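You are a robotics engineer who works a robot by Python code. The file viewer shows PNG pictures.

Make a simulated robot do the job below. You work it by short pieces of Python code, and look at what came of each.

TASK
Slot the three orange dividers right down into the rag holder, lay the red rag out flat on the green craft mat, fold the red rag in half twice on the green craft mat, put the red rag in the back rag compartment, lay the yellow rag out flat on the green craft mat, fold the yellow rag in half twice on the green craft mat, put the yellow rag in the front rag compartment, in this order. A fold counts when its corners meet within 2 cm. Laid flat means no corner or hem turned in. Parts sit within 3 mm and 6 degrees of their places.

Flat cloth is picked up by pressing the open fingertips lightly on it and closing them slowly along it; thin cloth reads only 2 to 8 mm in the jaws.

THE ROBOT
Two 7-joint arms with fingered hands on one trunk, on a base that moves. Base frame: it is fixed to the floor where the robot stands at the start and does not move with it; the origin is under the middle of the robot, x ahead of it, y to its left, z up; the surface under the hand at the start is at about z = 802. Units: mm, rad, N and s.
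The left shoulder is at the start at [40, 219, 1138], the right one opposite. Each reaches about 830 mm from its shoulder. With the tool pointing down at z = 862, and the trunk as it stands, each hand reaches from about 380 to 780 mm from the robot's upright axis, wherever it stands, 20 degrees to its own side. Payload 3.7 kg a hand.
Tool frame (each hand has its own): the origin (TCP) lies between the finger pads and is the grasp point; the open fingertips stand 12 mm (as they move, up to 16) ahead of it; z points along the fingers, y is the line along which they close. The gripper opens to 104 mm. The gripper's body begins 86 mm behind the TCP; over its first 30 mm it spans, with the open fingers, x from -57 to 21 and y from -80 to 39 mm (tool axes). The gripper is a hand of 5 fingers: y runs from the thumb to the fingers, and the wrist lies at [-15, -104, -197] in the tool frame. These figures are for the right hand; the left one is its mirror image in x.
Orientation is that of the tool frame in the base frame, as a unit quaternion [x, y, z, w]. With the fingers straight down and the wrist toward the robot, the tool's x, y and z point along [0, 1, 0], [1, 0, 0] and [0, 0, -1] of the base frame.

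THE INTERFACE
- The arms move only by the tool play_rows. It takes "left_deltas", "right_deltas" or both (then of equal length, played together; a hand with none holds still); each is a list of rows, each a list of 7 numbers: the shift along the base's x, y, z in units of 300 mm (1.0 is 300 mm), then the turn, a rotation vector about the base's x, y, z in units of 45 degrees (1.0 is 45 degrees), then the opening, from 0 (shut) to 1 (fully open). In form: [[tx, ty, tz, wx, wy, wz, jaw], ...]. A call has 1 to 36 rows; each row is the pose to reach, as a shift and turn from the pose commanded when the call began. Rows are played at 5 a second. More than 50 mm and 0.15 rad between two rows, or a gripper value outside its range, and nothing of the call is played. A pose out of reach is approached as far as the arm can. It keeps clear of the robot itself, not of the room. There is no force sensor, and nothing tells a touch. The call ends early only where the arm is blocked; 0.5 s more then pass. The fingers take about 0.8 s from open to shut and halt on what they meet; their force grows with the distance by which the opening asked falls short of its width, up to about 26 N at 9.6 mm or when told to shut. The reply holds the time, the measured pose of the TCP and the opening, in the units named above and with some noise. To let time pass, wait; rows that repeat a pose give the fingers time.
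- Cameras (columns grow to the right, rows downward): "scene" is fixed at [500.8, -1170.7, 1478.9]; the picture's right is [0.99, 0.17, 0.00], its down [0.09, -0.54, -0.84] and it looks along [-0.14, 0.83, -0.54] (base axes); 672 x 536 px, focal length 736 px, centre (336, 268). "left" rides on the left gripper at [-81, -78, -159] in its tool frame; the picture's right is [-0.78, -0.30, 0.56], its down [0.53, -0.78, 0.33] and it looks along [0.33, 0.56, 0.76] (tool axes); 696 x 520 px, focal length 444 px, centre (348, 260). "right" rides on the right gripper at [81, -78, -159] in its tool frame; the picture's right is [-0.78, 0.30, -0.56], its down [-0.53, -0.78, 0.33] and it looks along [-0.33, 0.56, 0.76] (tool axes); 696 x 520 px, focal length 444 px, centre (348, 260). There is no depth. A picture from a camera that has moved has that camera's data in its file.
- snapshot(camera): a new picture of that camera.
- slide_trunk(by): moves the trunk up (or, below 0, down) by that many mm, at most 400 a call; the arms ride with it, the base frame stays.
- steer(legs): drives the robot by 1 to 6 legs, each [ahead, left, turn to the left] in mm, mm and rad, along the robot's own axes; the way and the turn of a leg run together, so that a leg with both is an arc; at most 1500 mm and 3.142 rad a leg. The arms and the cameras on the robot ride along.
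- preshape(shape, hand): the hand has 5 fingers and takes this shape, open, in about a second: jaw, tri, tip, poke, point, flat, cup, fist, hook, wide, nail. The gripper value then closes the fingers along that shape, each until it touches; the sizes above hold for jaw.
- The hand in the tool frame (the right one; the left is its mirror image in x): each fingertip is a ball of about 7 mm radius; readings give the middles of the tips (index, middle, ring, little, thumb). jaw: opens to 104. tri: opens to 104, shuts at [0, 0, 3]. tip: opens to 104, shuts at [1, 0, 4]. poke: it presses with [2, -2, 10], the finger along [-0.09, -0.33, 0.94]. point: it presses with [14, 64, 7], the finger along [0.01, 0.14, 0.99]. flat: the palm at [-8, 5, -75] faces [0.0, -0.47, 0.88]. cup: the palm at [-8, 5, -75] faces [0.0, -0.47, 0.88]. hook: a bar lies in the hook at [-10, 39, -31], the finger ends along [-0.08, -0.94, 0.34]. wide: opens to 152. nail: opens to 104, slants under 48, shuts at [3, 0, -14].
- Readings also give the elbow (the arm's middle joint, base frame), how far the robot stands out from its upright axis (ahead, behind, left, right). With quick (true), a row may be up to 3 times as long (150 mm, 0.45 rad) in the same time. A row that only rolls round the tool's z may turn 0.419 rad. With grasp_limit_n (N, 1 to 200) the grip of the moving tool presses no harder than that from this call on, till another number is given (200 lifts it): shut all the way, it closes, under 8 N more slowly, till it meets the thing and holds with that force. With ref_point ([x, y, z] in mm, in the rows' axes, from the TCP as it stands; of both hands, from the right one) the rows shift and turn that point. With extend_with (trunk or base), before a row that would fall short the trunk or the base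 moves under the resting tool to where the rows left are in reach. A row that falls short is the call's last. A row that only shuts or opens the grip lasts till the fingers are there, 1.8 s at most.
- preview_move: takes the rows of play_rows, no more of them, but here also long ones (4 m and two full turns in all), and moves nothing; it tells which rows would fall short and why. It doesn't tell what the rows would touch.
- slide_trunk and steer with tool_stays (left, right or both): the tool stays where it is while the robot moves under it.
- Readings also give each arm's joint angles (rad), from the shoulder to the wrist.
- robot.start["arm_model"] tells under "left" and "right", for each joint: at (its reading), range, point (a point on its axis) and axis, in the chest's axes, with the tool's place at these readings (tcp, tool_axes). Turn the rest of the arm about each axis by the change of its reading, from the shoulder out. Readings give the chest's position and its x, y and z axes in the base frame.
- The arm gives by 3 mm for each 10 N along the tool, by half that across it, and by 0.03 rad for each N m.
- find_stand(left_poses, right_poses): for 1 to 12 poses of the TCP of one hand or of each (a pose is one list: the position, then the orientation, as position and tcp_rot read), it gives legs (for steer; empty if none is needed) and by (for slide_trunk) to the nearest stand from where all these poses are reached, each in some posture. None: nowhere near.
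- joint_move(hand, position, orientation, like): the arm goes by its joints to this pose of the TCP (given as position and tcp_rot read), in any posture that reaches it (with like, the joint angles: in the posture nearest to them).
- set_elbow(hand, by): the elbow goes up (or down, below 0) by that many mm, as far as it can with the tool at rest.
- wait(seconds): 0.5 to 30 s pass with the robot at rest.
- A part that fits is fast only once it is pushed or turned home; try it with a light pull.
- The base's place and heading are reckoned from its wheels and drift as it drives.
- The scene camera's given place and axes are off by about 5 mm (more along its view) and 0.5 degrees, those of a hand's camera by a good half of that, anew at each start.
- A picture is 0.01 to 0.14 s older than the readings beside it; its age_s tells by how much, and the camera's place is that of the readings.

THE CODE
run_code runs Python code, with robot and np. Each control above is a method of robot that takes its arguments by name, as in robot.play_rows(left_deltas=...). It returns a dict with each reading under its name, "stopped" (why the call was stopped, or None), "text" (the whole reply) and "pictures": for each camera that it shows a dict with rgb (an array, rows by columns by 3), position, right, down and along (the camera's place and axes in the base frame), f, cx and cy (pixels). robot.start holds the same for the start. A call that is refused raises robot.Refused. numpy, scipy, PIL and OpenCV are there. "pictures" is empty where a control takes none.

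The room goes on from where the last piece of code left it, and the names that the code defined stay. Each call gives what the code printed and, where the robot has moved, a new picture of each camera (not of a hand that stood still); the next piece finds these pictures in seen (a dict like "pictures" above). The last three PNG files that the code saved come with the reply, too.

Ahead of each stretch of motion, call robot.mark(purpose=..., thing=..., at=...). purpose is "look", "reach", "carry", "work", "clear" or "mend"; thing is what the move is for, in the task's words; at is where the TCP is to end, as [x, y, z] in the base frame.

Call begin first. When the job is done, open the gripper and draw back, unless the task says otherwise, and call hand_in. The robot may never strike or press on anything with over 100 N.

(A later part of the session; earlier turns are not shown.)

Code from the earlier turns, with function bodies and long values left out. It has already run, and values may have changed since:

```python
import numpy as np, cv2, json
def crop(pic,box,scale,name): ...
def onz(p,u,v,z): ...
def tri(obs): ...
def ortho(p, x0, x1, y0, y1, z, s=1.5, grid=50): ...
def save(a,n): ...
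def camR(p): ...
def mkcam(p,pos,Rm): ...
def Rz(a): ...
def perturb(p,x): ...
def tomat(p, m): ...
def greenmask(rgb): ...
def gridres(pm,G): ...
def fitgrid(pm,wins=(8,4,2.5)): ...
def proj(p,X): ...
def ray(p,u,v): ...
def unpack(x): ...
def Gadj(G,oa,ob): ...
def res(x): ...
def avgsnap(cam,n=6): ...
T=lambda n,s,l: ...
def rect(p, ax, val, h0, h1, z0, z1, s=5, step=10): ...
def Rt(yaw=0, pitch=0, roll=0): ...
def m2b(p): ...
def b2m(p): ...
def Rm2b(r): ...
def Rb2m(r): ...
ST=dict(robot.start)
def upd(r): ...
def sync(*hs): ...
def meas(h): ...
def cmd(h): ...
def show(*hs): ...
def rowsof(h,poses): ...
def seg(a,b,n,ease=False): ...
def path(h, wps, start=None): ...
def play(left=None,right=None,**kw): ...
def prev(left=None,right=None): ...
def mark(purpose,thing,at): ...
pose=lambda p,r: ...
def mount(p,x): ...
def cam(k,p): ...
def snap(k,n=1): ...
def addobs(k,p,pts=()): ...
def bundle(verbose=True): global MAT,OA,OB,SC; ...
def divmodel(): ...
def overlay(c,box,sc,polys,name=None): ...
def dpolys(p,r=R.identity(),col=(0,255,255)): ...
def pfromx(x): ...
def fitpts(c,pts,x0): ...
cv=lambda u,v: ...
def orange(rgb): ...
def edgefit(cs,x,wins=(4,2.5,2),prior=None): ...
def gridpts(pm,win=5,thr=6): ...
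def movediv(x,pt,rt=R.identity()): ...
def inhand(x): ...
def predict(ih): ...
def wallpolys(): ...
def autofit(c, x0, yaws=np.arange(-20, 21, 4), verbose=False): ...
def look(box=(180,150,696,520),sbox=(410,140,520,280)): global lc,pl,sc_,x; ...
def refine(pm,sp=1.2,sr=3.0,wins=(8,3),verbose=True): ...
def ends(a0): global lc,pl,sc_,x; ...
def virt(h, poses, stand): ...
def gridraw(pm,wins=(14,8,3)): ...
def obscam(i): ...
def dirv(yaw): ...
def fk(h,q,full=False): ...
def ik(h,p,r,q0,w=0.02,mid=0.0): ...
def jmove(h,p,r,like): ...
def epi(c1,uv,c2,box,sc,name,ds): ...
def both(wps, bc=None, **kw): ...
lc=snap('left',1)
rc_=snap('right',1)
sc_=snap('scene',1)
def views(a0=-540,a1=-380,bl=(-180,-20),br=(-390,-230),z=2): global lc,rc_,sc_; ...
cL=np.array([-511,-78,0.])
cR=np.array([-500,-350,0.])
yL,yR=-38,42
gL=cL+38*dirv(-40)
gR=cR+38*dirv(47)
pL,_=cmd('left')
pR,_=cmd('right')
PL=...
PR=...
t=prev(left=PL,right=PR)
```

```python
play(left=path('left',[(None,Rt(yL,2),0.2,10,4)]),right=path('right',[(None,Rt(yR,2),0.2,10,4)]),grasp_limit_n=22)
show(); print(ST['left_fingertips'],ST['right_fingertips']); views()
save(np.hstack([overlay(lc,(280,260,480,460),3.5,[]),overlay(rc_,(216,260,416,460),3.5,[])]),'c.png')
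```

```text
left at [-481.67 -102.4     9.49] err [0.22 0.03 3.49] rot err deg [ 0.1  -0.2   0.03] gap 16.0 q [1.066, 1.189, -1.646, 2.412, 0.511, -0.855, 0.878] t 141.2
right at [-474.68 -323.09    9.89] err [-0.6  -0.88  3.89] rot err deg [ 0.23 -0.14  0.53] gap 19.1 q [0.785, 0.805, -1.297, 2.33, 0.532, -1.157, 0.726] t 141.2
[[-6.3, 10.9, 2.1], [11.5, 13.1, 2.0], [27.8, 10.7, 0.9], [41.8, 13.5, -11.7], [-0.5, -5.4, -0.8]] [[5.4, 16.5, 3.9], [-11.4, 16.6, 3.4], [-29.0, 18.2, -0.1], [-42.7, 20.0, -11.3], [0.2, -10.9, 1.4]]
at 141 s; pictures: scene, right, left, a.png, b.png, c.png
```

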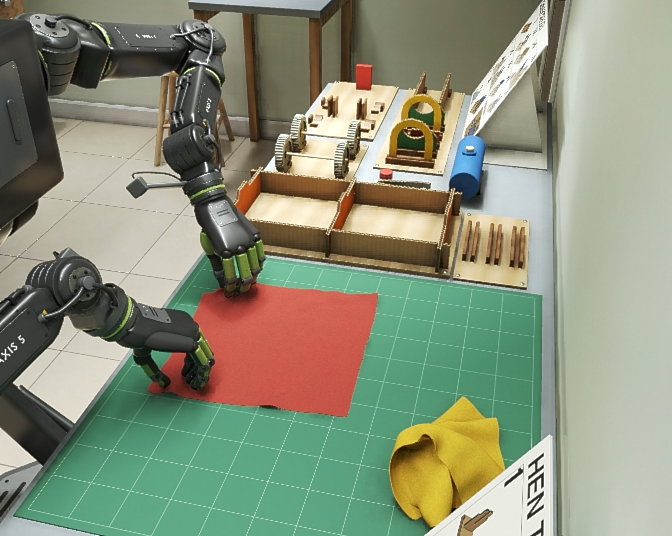

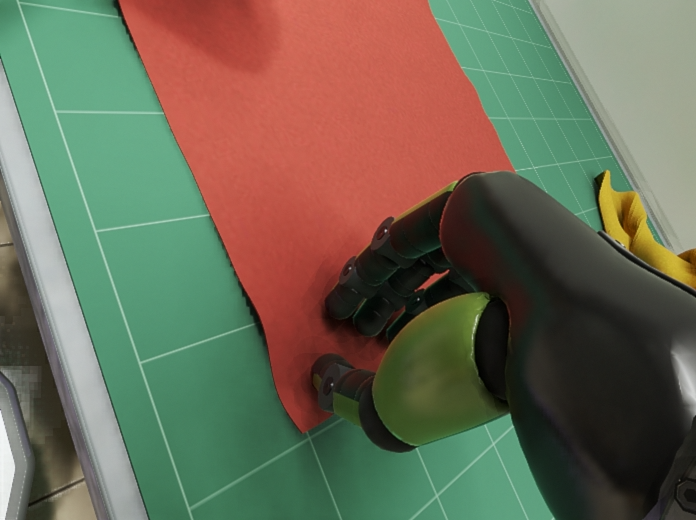

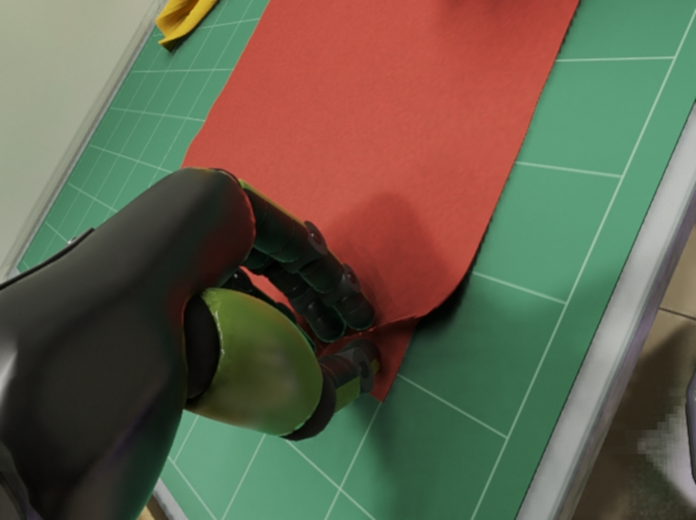

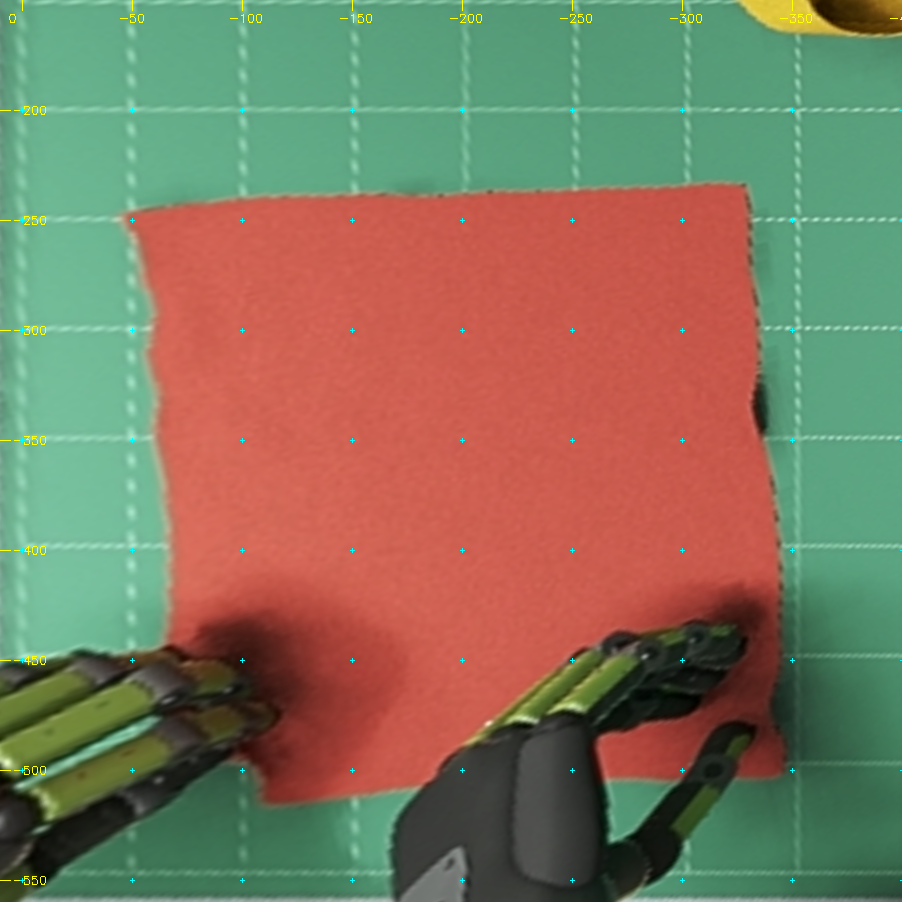

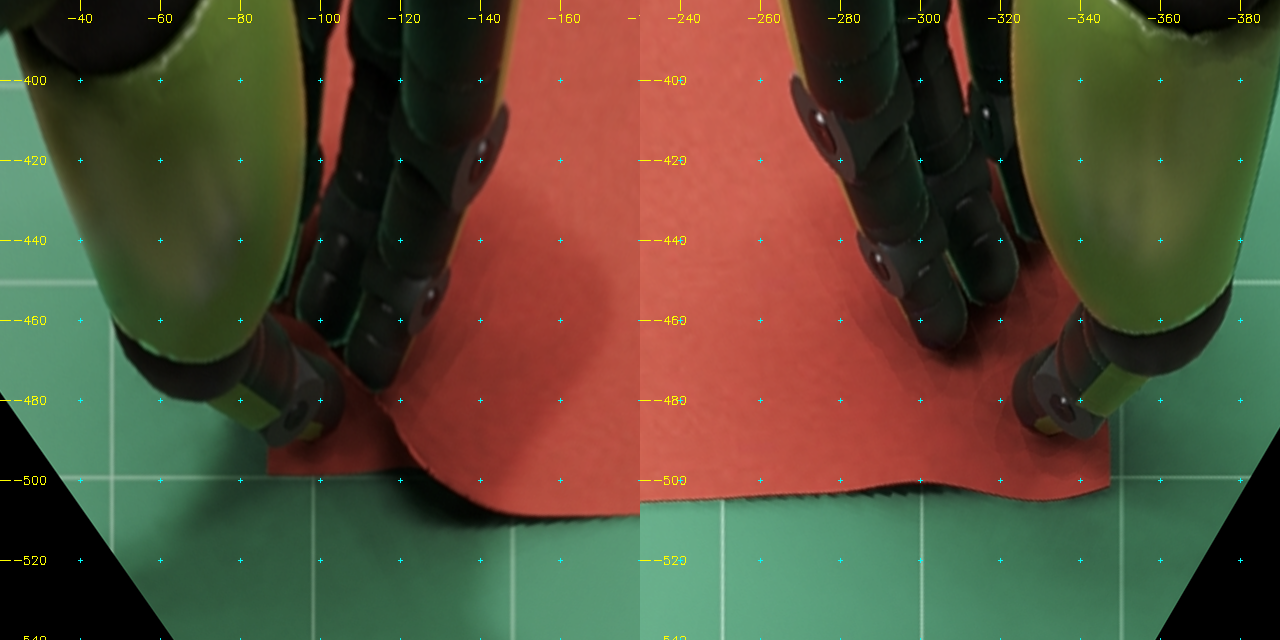

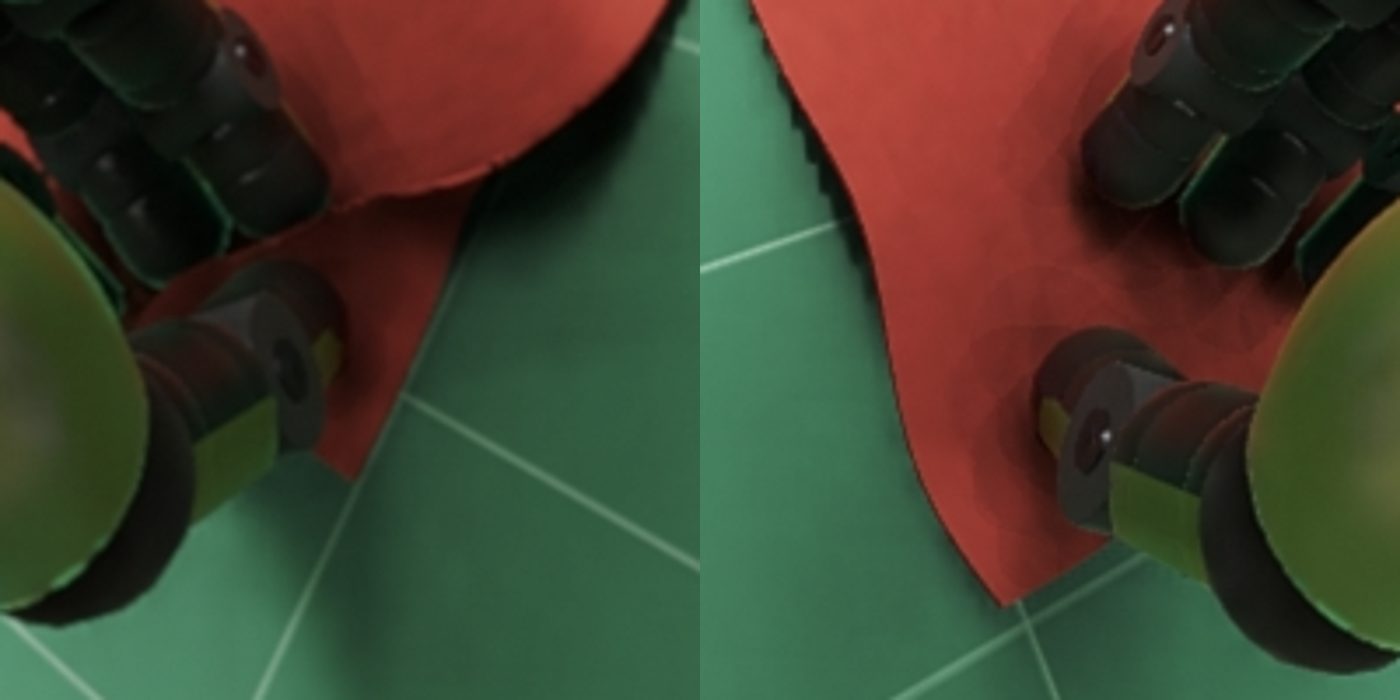

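```python
pL,_=cmd('left')
play(left=path('left',[(pL+[0,0,2],None,0.0,10,2)]),grasp_limit_n=9)
cR=np.array([-502,-347,0.]); gR=cR+40*dirv(46); pR,_=cmd('right')
mark('mend','red rag',gR+[0,0,6])
play(right=path('right',[(pR+[0,0,11],None,.2,12),(gR+[0,0,17],Rt(yR,4),.4,10,2),(gR+[0,0,11],None,.4,6),(gR+[0,0,5.5],None,.4,3),(None,Rt(yR,7),0.2,10,5)]),grasp_limit_n=22)
show(); print(ST['left_fingertips'],ST['right_fingertips']); views()
save(np.hstack([overlay(lc,(280,260,480,460),3.5,[]),overlay(rc_,(216,260,416,460),3.5,[])]),'c.png')
```

```text
left at [-482.53 -102.97   10.19] err [-0.64 -0.54  2.19] rot err deg [-0.36 -0.31 -0.13] gap 7.0 q [1.066, 1.194, -1.644, 2.412, 0.513, -0.845, 0.873] t 145.1
right at [-475.32 -317.22   10.69] err [-1.1   1.01  5.19] rot err deg [-0.12 -0.01  0.68] gap 18.6 q [0.726, 0.826, -1.288, 2.351, 0.422, -1.086, 0.749] t 145.1
[[-6.0, 8.0, 3.1], [11.2, 9.3, 3.1], [27.1, 4.3, 0.9], [42.5, 6.8, -12.0], [-1.4, -5.2, 1.1]] [[6.4, 19.2, 5.0], [-11.4, 17.8, 4.1], [-28.2, 17.7, 0.2], [-42.7, 20.6, -11.8], [-0.3, -10.7, 1.6]]
at 145 s; pictures: scene, right, left, a.png, b.png, c.png
```

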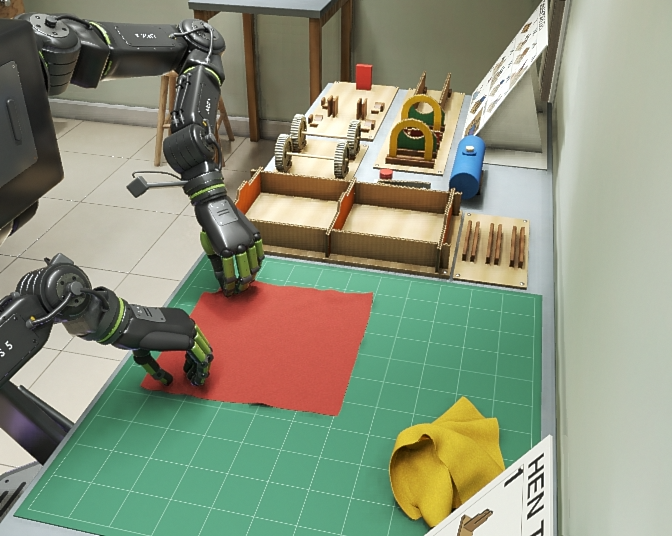

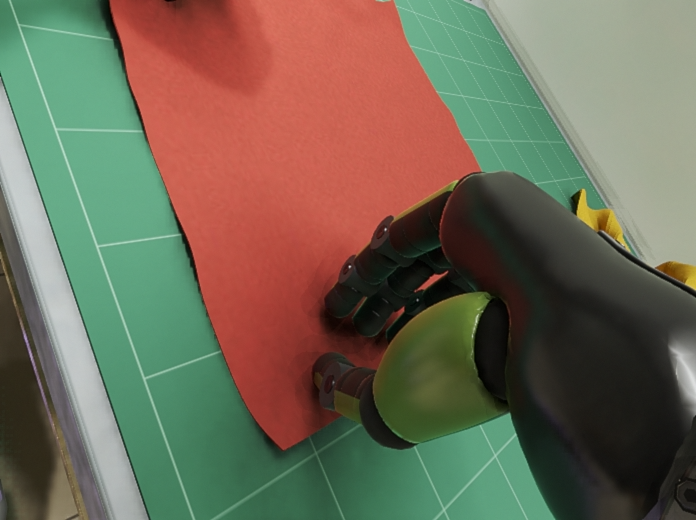

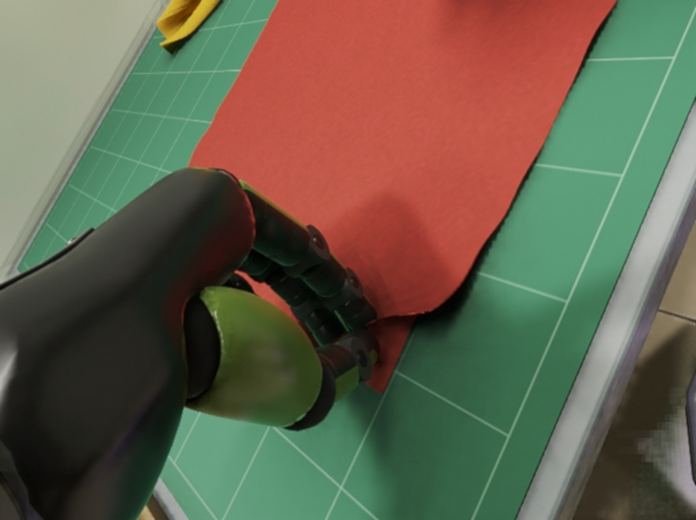

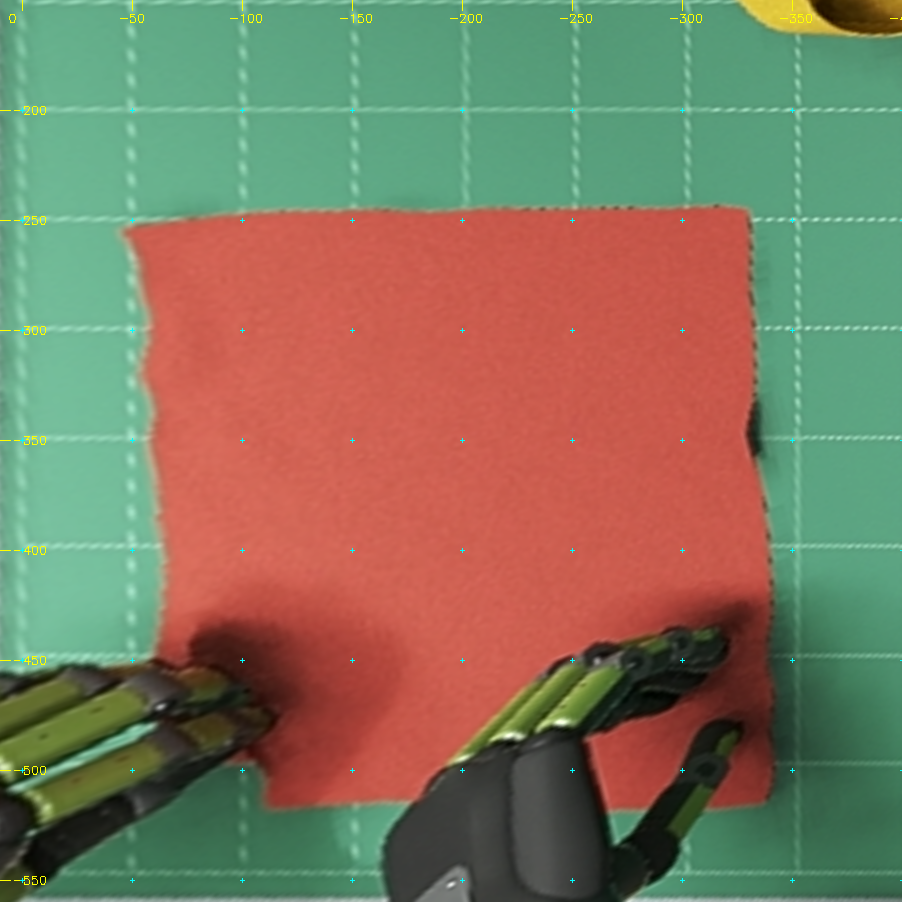

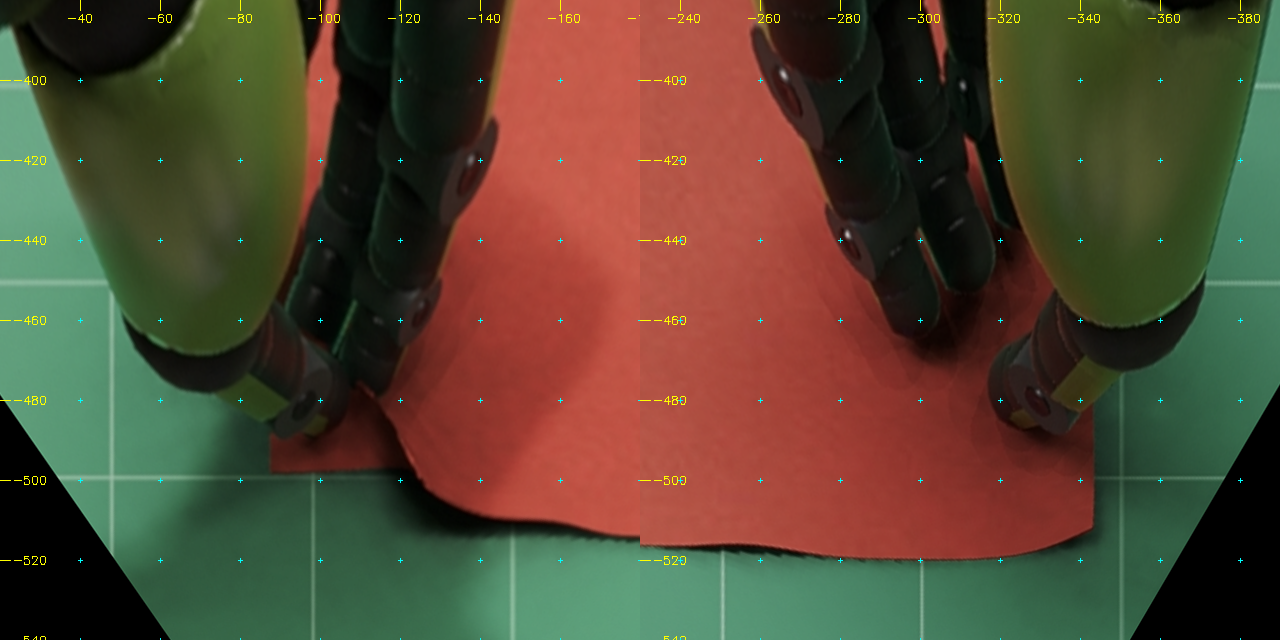

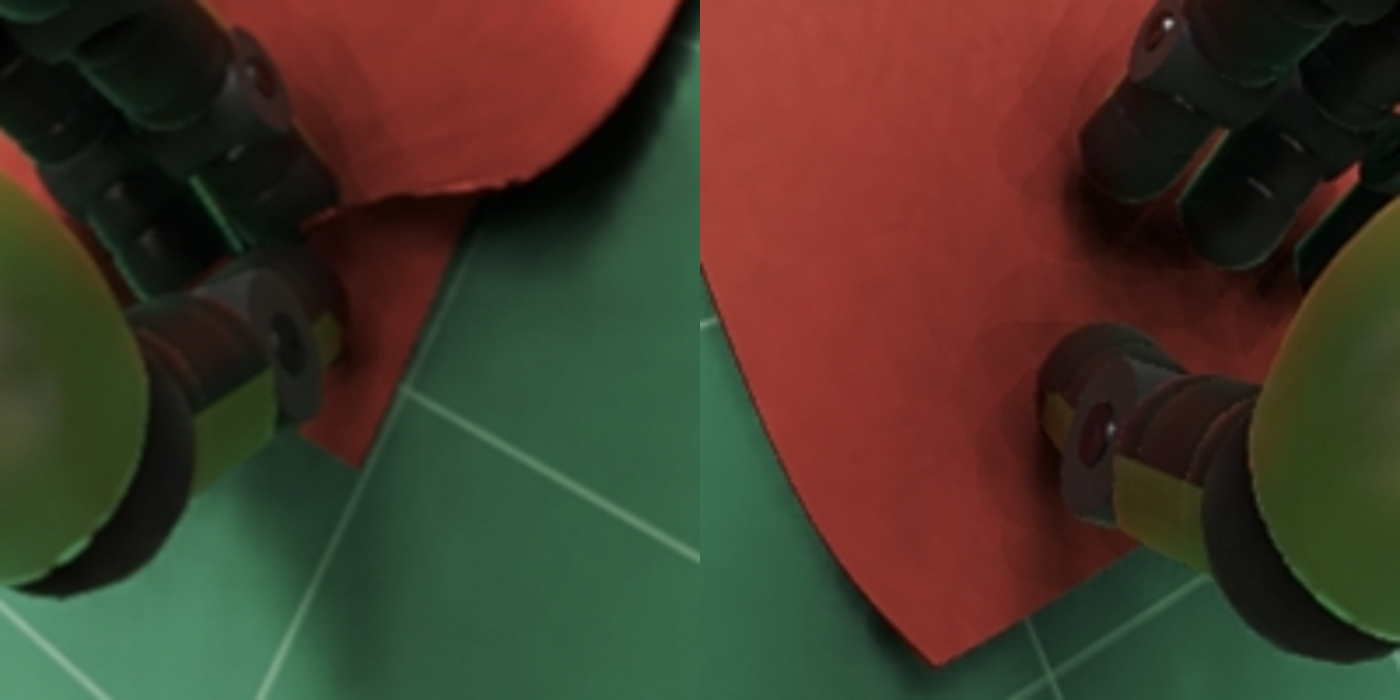

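```python
X,e=tri([(rc_,283.5,450),(sc_,*proj(sc_,[-513,-338,2]))]); print(X,e)
cR=np.array([-513,-341.5,0.]); gR=cR+22*dirv(46); pR,_=cmd('right')
mark('mend','red rag',gR+[0,0,8])
PR=path('right',[(pR+[0,0,18],Rt(yR,4),.2,9),(gR+[0,0,26],Rt(45,2),.54,12,3),(gR+[0,0,14],None,.54,7),(gR+[0,0,8],None,.54,3)])
t=prev(right=PR); print(t[:100])
if t.startswith('every'):
    play(right=PR); show('right'); a1=snap('right')
    play(right=path('right',[(None,Rt(45,3),0.25,10,7)]),grasp_limit_n=15)
    show('right'); print(ST['right_fingertips']); views()
    save(np.hstack([overlay(a1,(216,260,416,500),3.5,[]),overlay(rc_,(216,260,416,500),3.5,[])]),'c.png')
```

```text
[-512.  -342.     4.7] [1.4, 1.4]
every row is in reach
right fingertips at the last pose, as now bent (base frame): [[155.0, -449.0, 
right at [-500.71 -326.41   12.49] err [-2.99 -0.74  4.49] rot err deg [-0.18  0.46  0.2 ] gap 55.7 q [0.778, 0.841, -1.319, 2.4, 0.534, -1.161, 0.717] t 147.6
right at [-499.99 -326.56    9.89] err [-2.28 -0.89  1.89] rot err deg [-0.34  0.35  0.3 ] gap 21.6 q [0.763, 0.852, -1.319, 2.402, 0.508, -1.138, 0.719] t 149.5
[[5.8, 17.3, 2.8], [-11.3, 17.4, 3.0], [-27.4, 12.9, 0.3], [-41.8, 15.5, -12.6], [0.1, -11.3, 1.2]]
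at 150 s; pictures: scene, right, a.png, b.png, c.png
```

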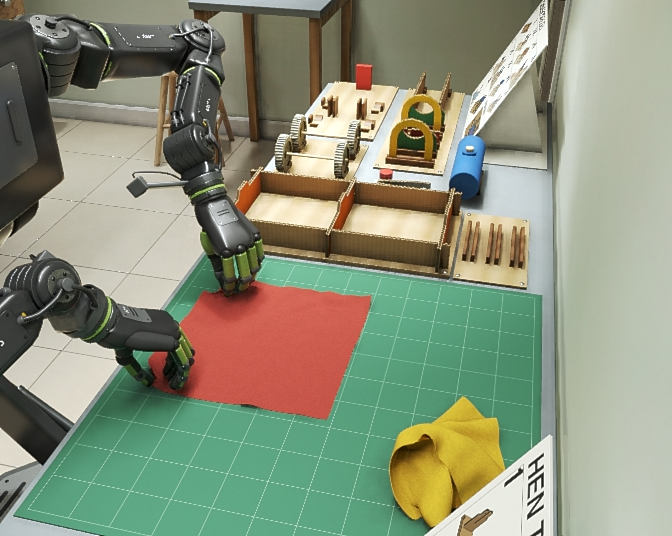

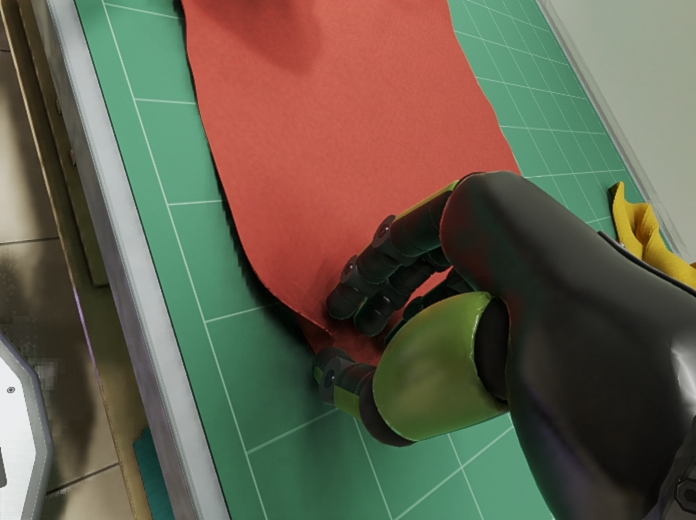

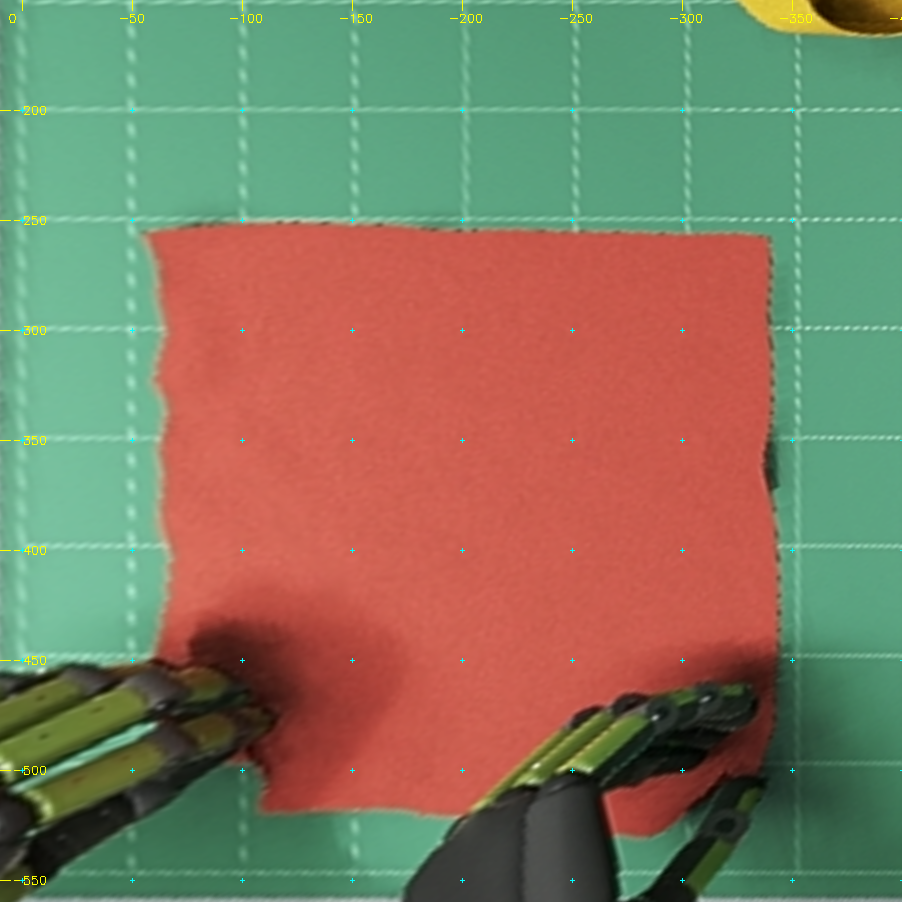

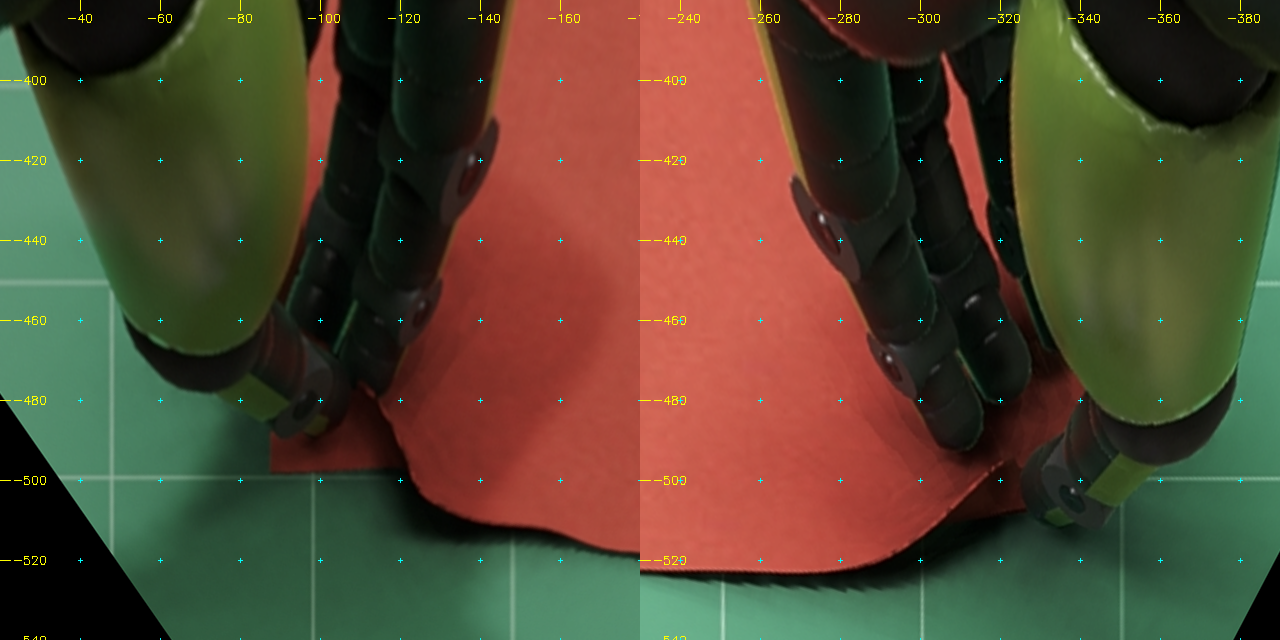

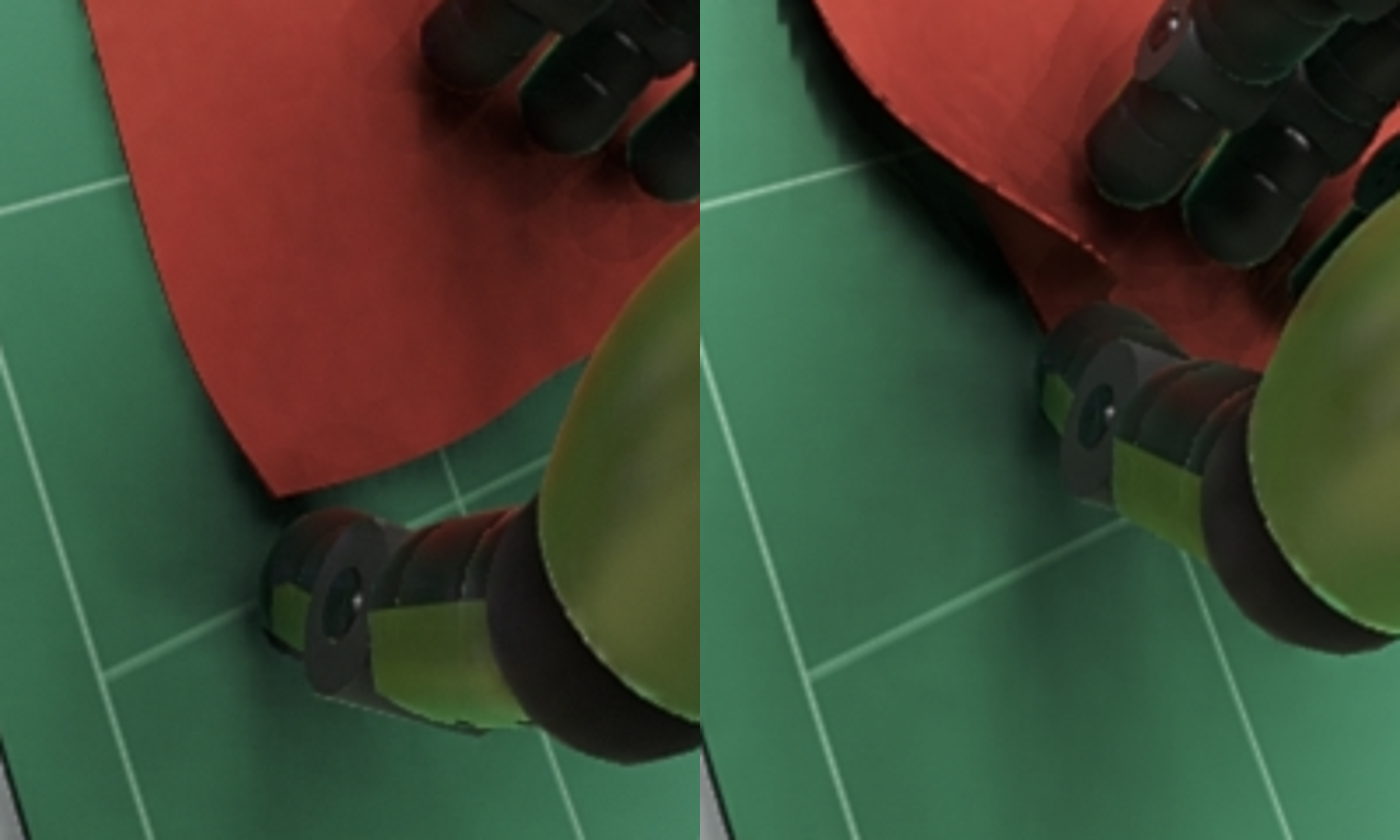

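```python
play(right=path('right',[(None,None,0.0,10,4)]),grasp_limit_n=9); print(ST['right_finger_gap'],ST['right_fingertips'])
pL,_=cmd('left'); pR,_=cmd('right')
mark('work','red rag',(-455,-95,70))
PL=path('left',[(pL+[2,0,14],None,0,5,3),((-455,-95,70),Rt(-22,0),0,16,4)]); PR=path('right',[(pR+[2,0,14],None,0,5,3),((-466,-324,70),Rt(26,0),0,16,4)])
t=prev(left=PL,right=PR); print(t[:100])
if t.startswith('every'):
    play(left=PL,right=PR); show(); print(ST['left_fingertips'],ST['right_fingertips']); views()
    save(np.hstack([overlay(lc,(280,260,480,500),3.5,[]),overlay(rc_,(216,260,416,500),3.5,[])]),'b.png')
```

```text
14.7 [[6.3, 10.5, 2.7], [-11.0, 11.9, 2.9], [-28.0, 9.8, 0.0], [-43.5, 11.9, -12.3], [0.7, -4.9, 0.6]]
every row is in reach
left fingertips at the last pose, as now bent (base frame): [[209.0, -246.0, 8
left at [-454.37  -93.36   71.59] err [0.63 1.64 1.59] rot err deg [ 0.03  0.16 -0.02] gap 6.5 q [1.237, 1.143, -1.534, 2.468, 0.714, -1.168, 1.093] t 152.9
right at [-468.22 -325.01   69.29] err [-2.22 -1.01 -0.71] rot err deg [-0.14  0.21  0.15] gap 4.5 q [0.888, 0.679, -1.192, 2.421, 0.588, -1.567, 1.012] t 152.9
[[-6.0, 8.0, 3.1], [11.2, 9.3, 3.1], [27.1, 4.3, 0.9], [42.5, 6.8, -12.0], [-1.4, -5.2, 1.1]] [[6.7, 8.7, 3.6], [-10.8, 5.6, 2.9], [-27.5, 4.2, -0.6], [-43.0, 6.7, -11.2], [0.4, -3.2, 0.0]]
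at 153 s; pictures: scene, right, left, a.png, b.png
```

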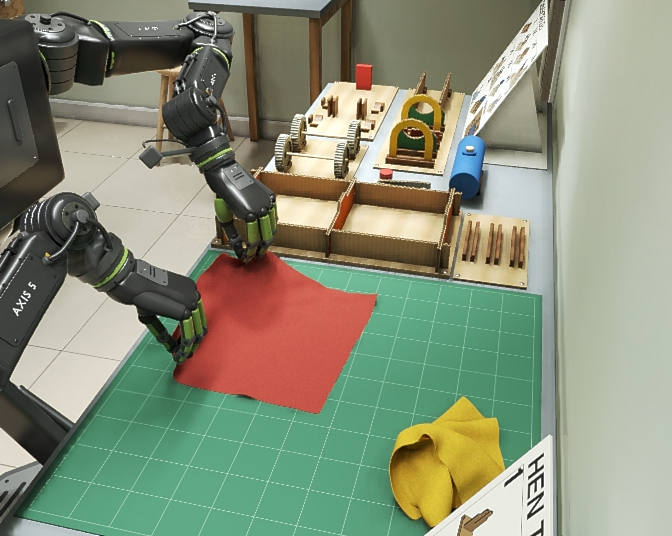

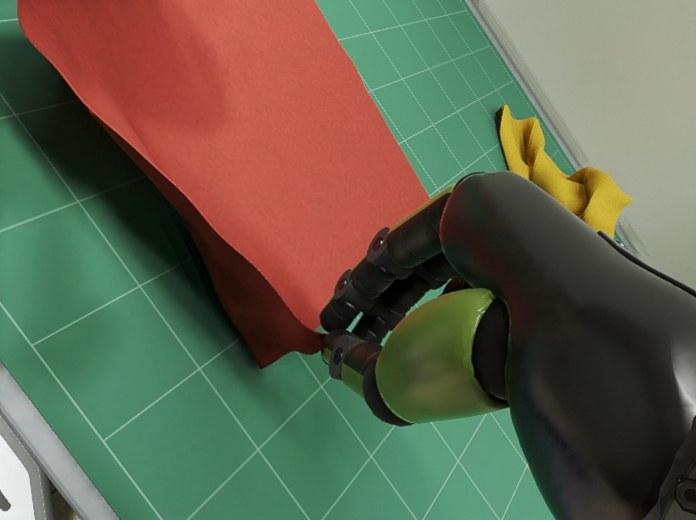

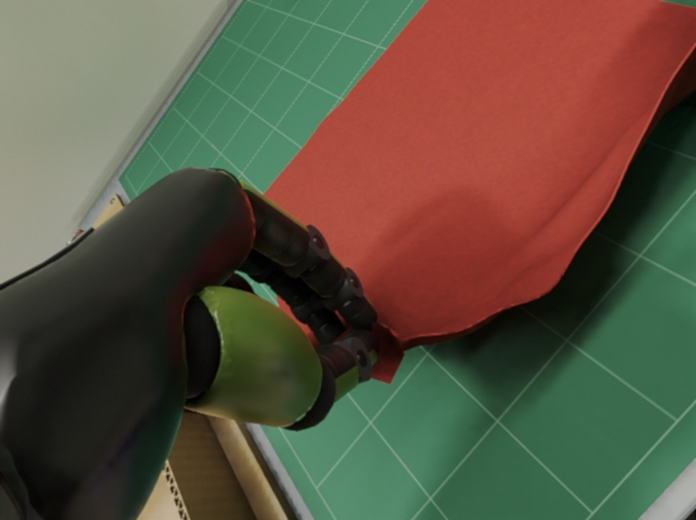

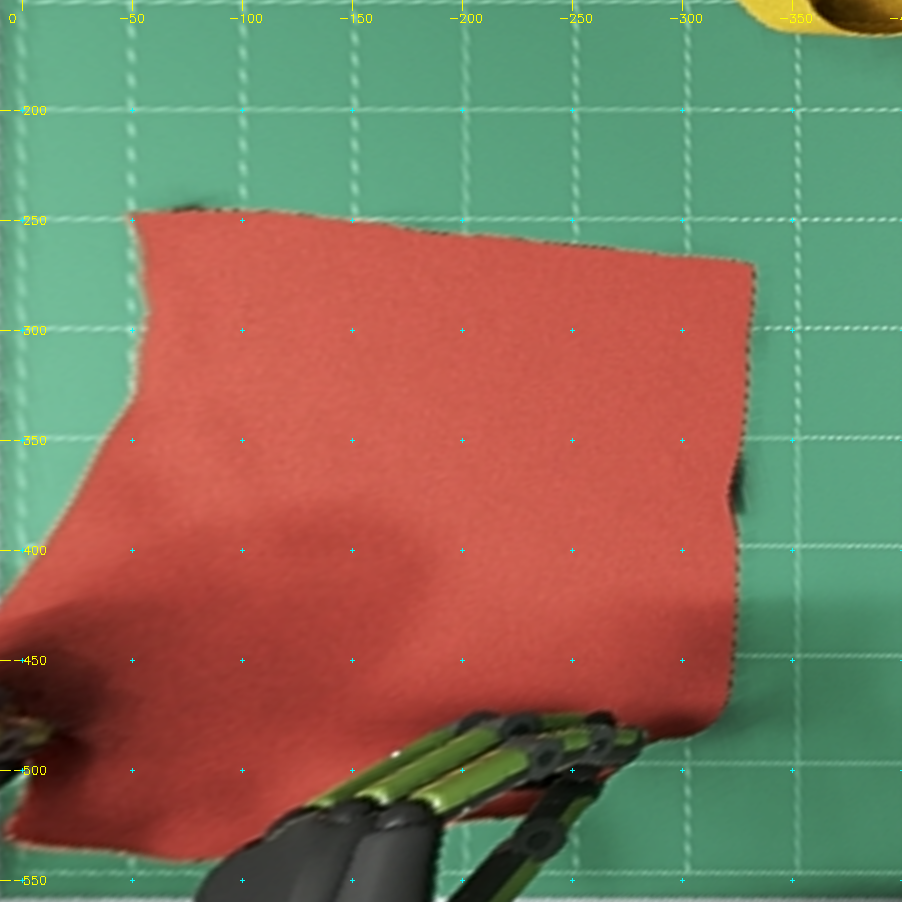

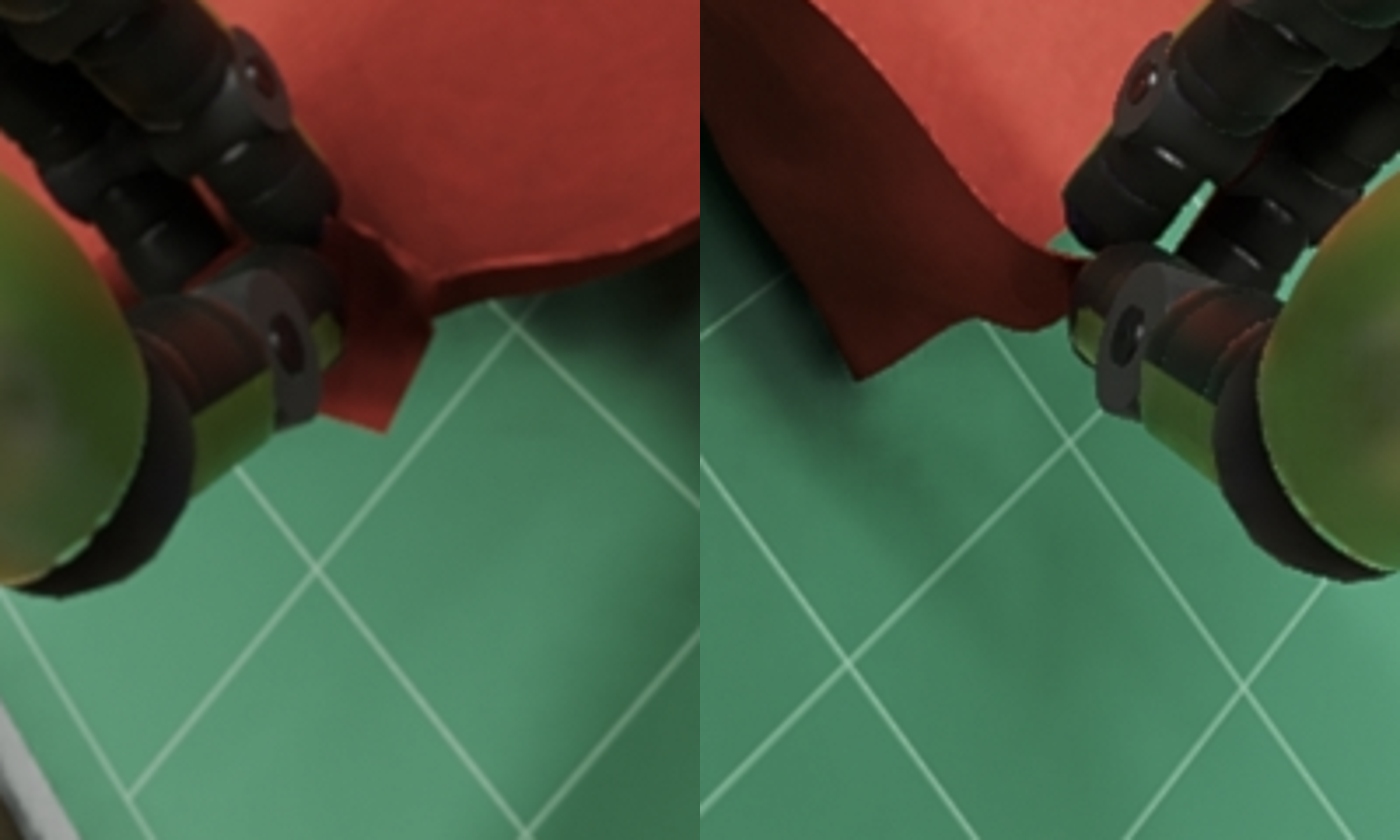

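```python
PL=path('left',[((-420,-82,100),Rt(-10,-3),0,13),((-380,-76,108),Rt(0,-8),0,14),((-335,-74,85),Rt(6,-15),0,15),((-300,-73,55),Rt(10,-20),0,14)])
PR=path('right',[((-428,-320,112),Rt(12,-3),0,15,4),((-385,-321,122),Rt(0,-8),0,15,3),((-338,-324,95),Rt(-6,-15),0,15,4),((-302,-326,60),Rt(-10,-20),0,14,4)])
t=prev(left=PL,right=PR); print(len(PL),len(PR),t[:200])
if t.startswith('every'):
    mark('work','red rag',(-267,-70,18)); play(left=PL,right=PR); show(); print(ST['left_fingertips'],ST['right_fingertips']); views(-380,-220)
    crop(sc_,(200,220,420,440),5,'c.png')
```

```text
15 15 every row is in reach
left fingertips at the last pose, as now bent (base frame): [[368.0, -232.0, 853.0], [367.0, -215.0, 852.0], [362.0, -198.0, 856.0], [367.0, -183.0, 867.0], [356.0, -228.0, 859.0
left at [-302.59  -73.82   55.69] err [-2.59 -0.82  0.69] rot err deg [-0.2   0.13  0.19] gap 6.4 q [1.344, 0.735, -1.449, 1.648, 1.136, -1.414, 1.115] t 156.7
right at [-303.95 -325.3    62.49] err [-1.95  0.7   2.49] rot err deg [0.12 0.26 0.35] gap 3.7 q [1.159, 0.356, -1.157, 1.529, 0.892, -1.684, 1.157] t 156.7
[[-5.5, 8.5, 2.7], [11.6, 8.1, 2.3], [27.1, 4.3, 0.9], [42.5, 6.8, -12.0], [-1.3, -4.5, 1.0]] [[6.7, 8.7, 3.6], [-10.8, 5.6, 2.9], [-27.9, 4.2, 0.4], [-43.0, 6.7, -11.2], [0.4, -3.2, 0.0]]
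at 157 s; pictures: scene, right, left, a.png, b.png, c.png
```

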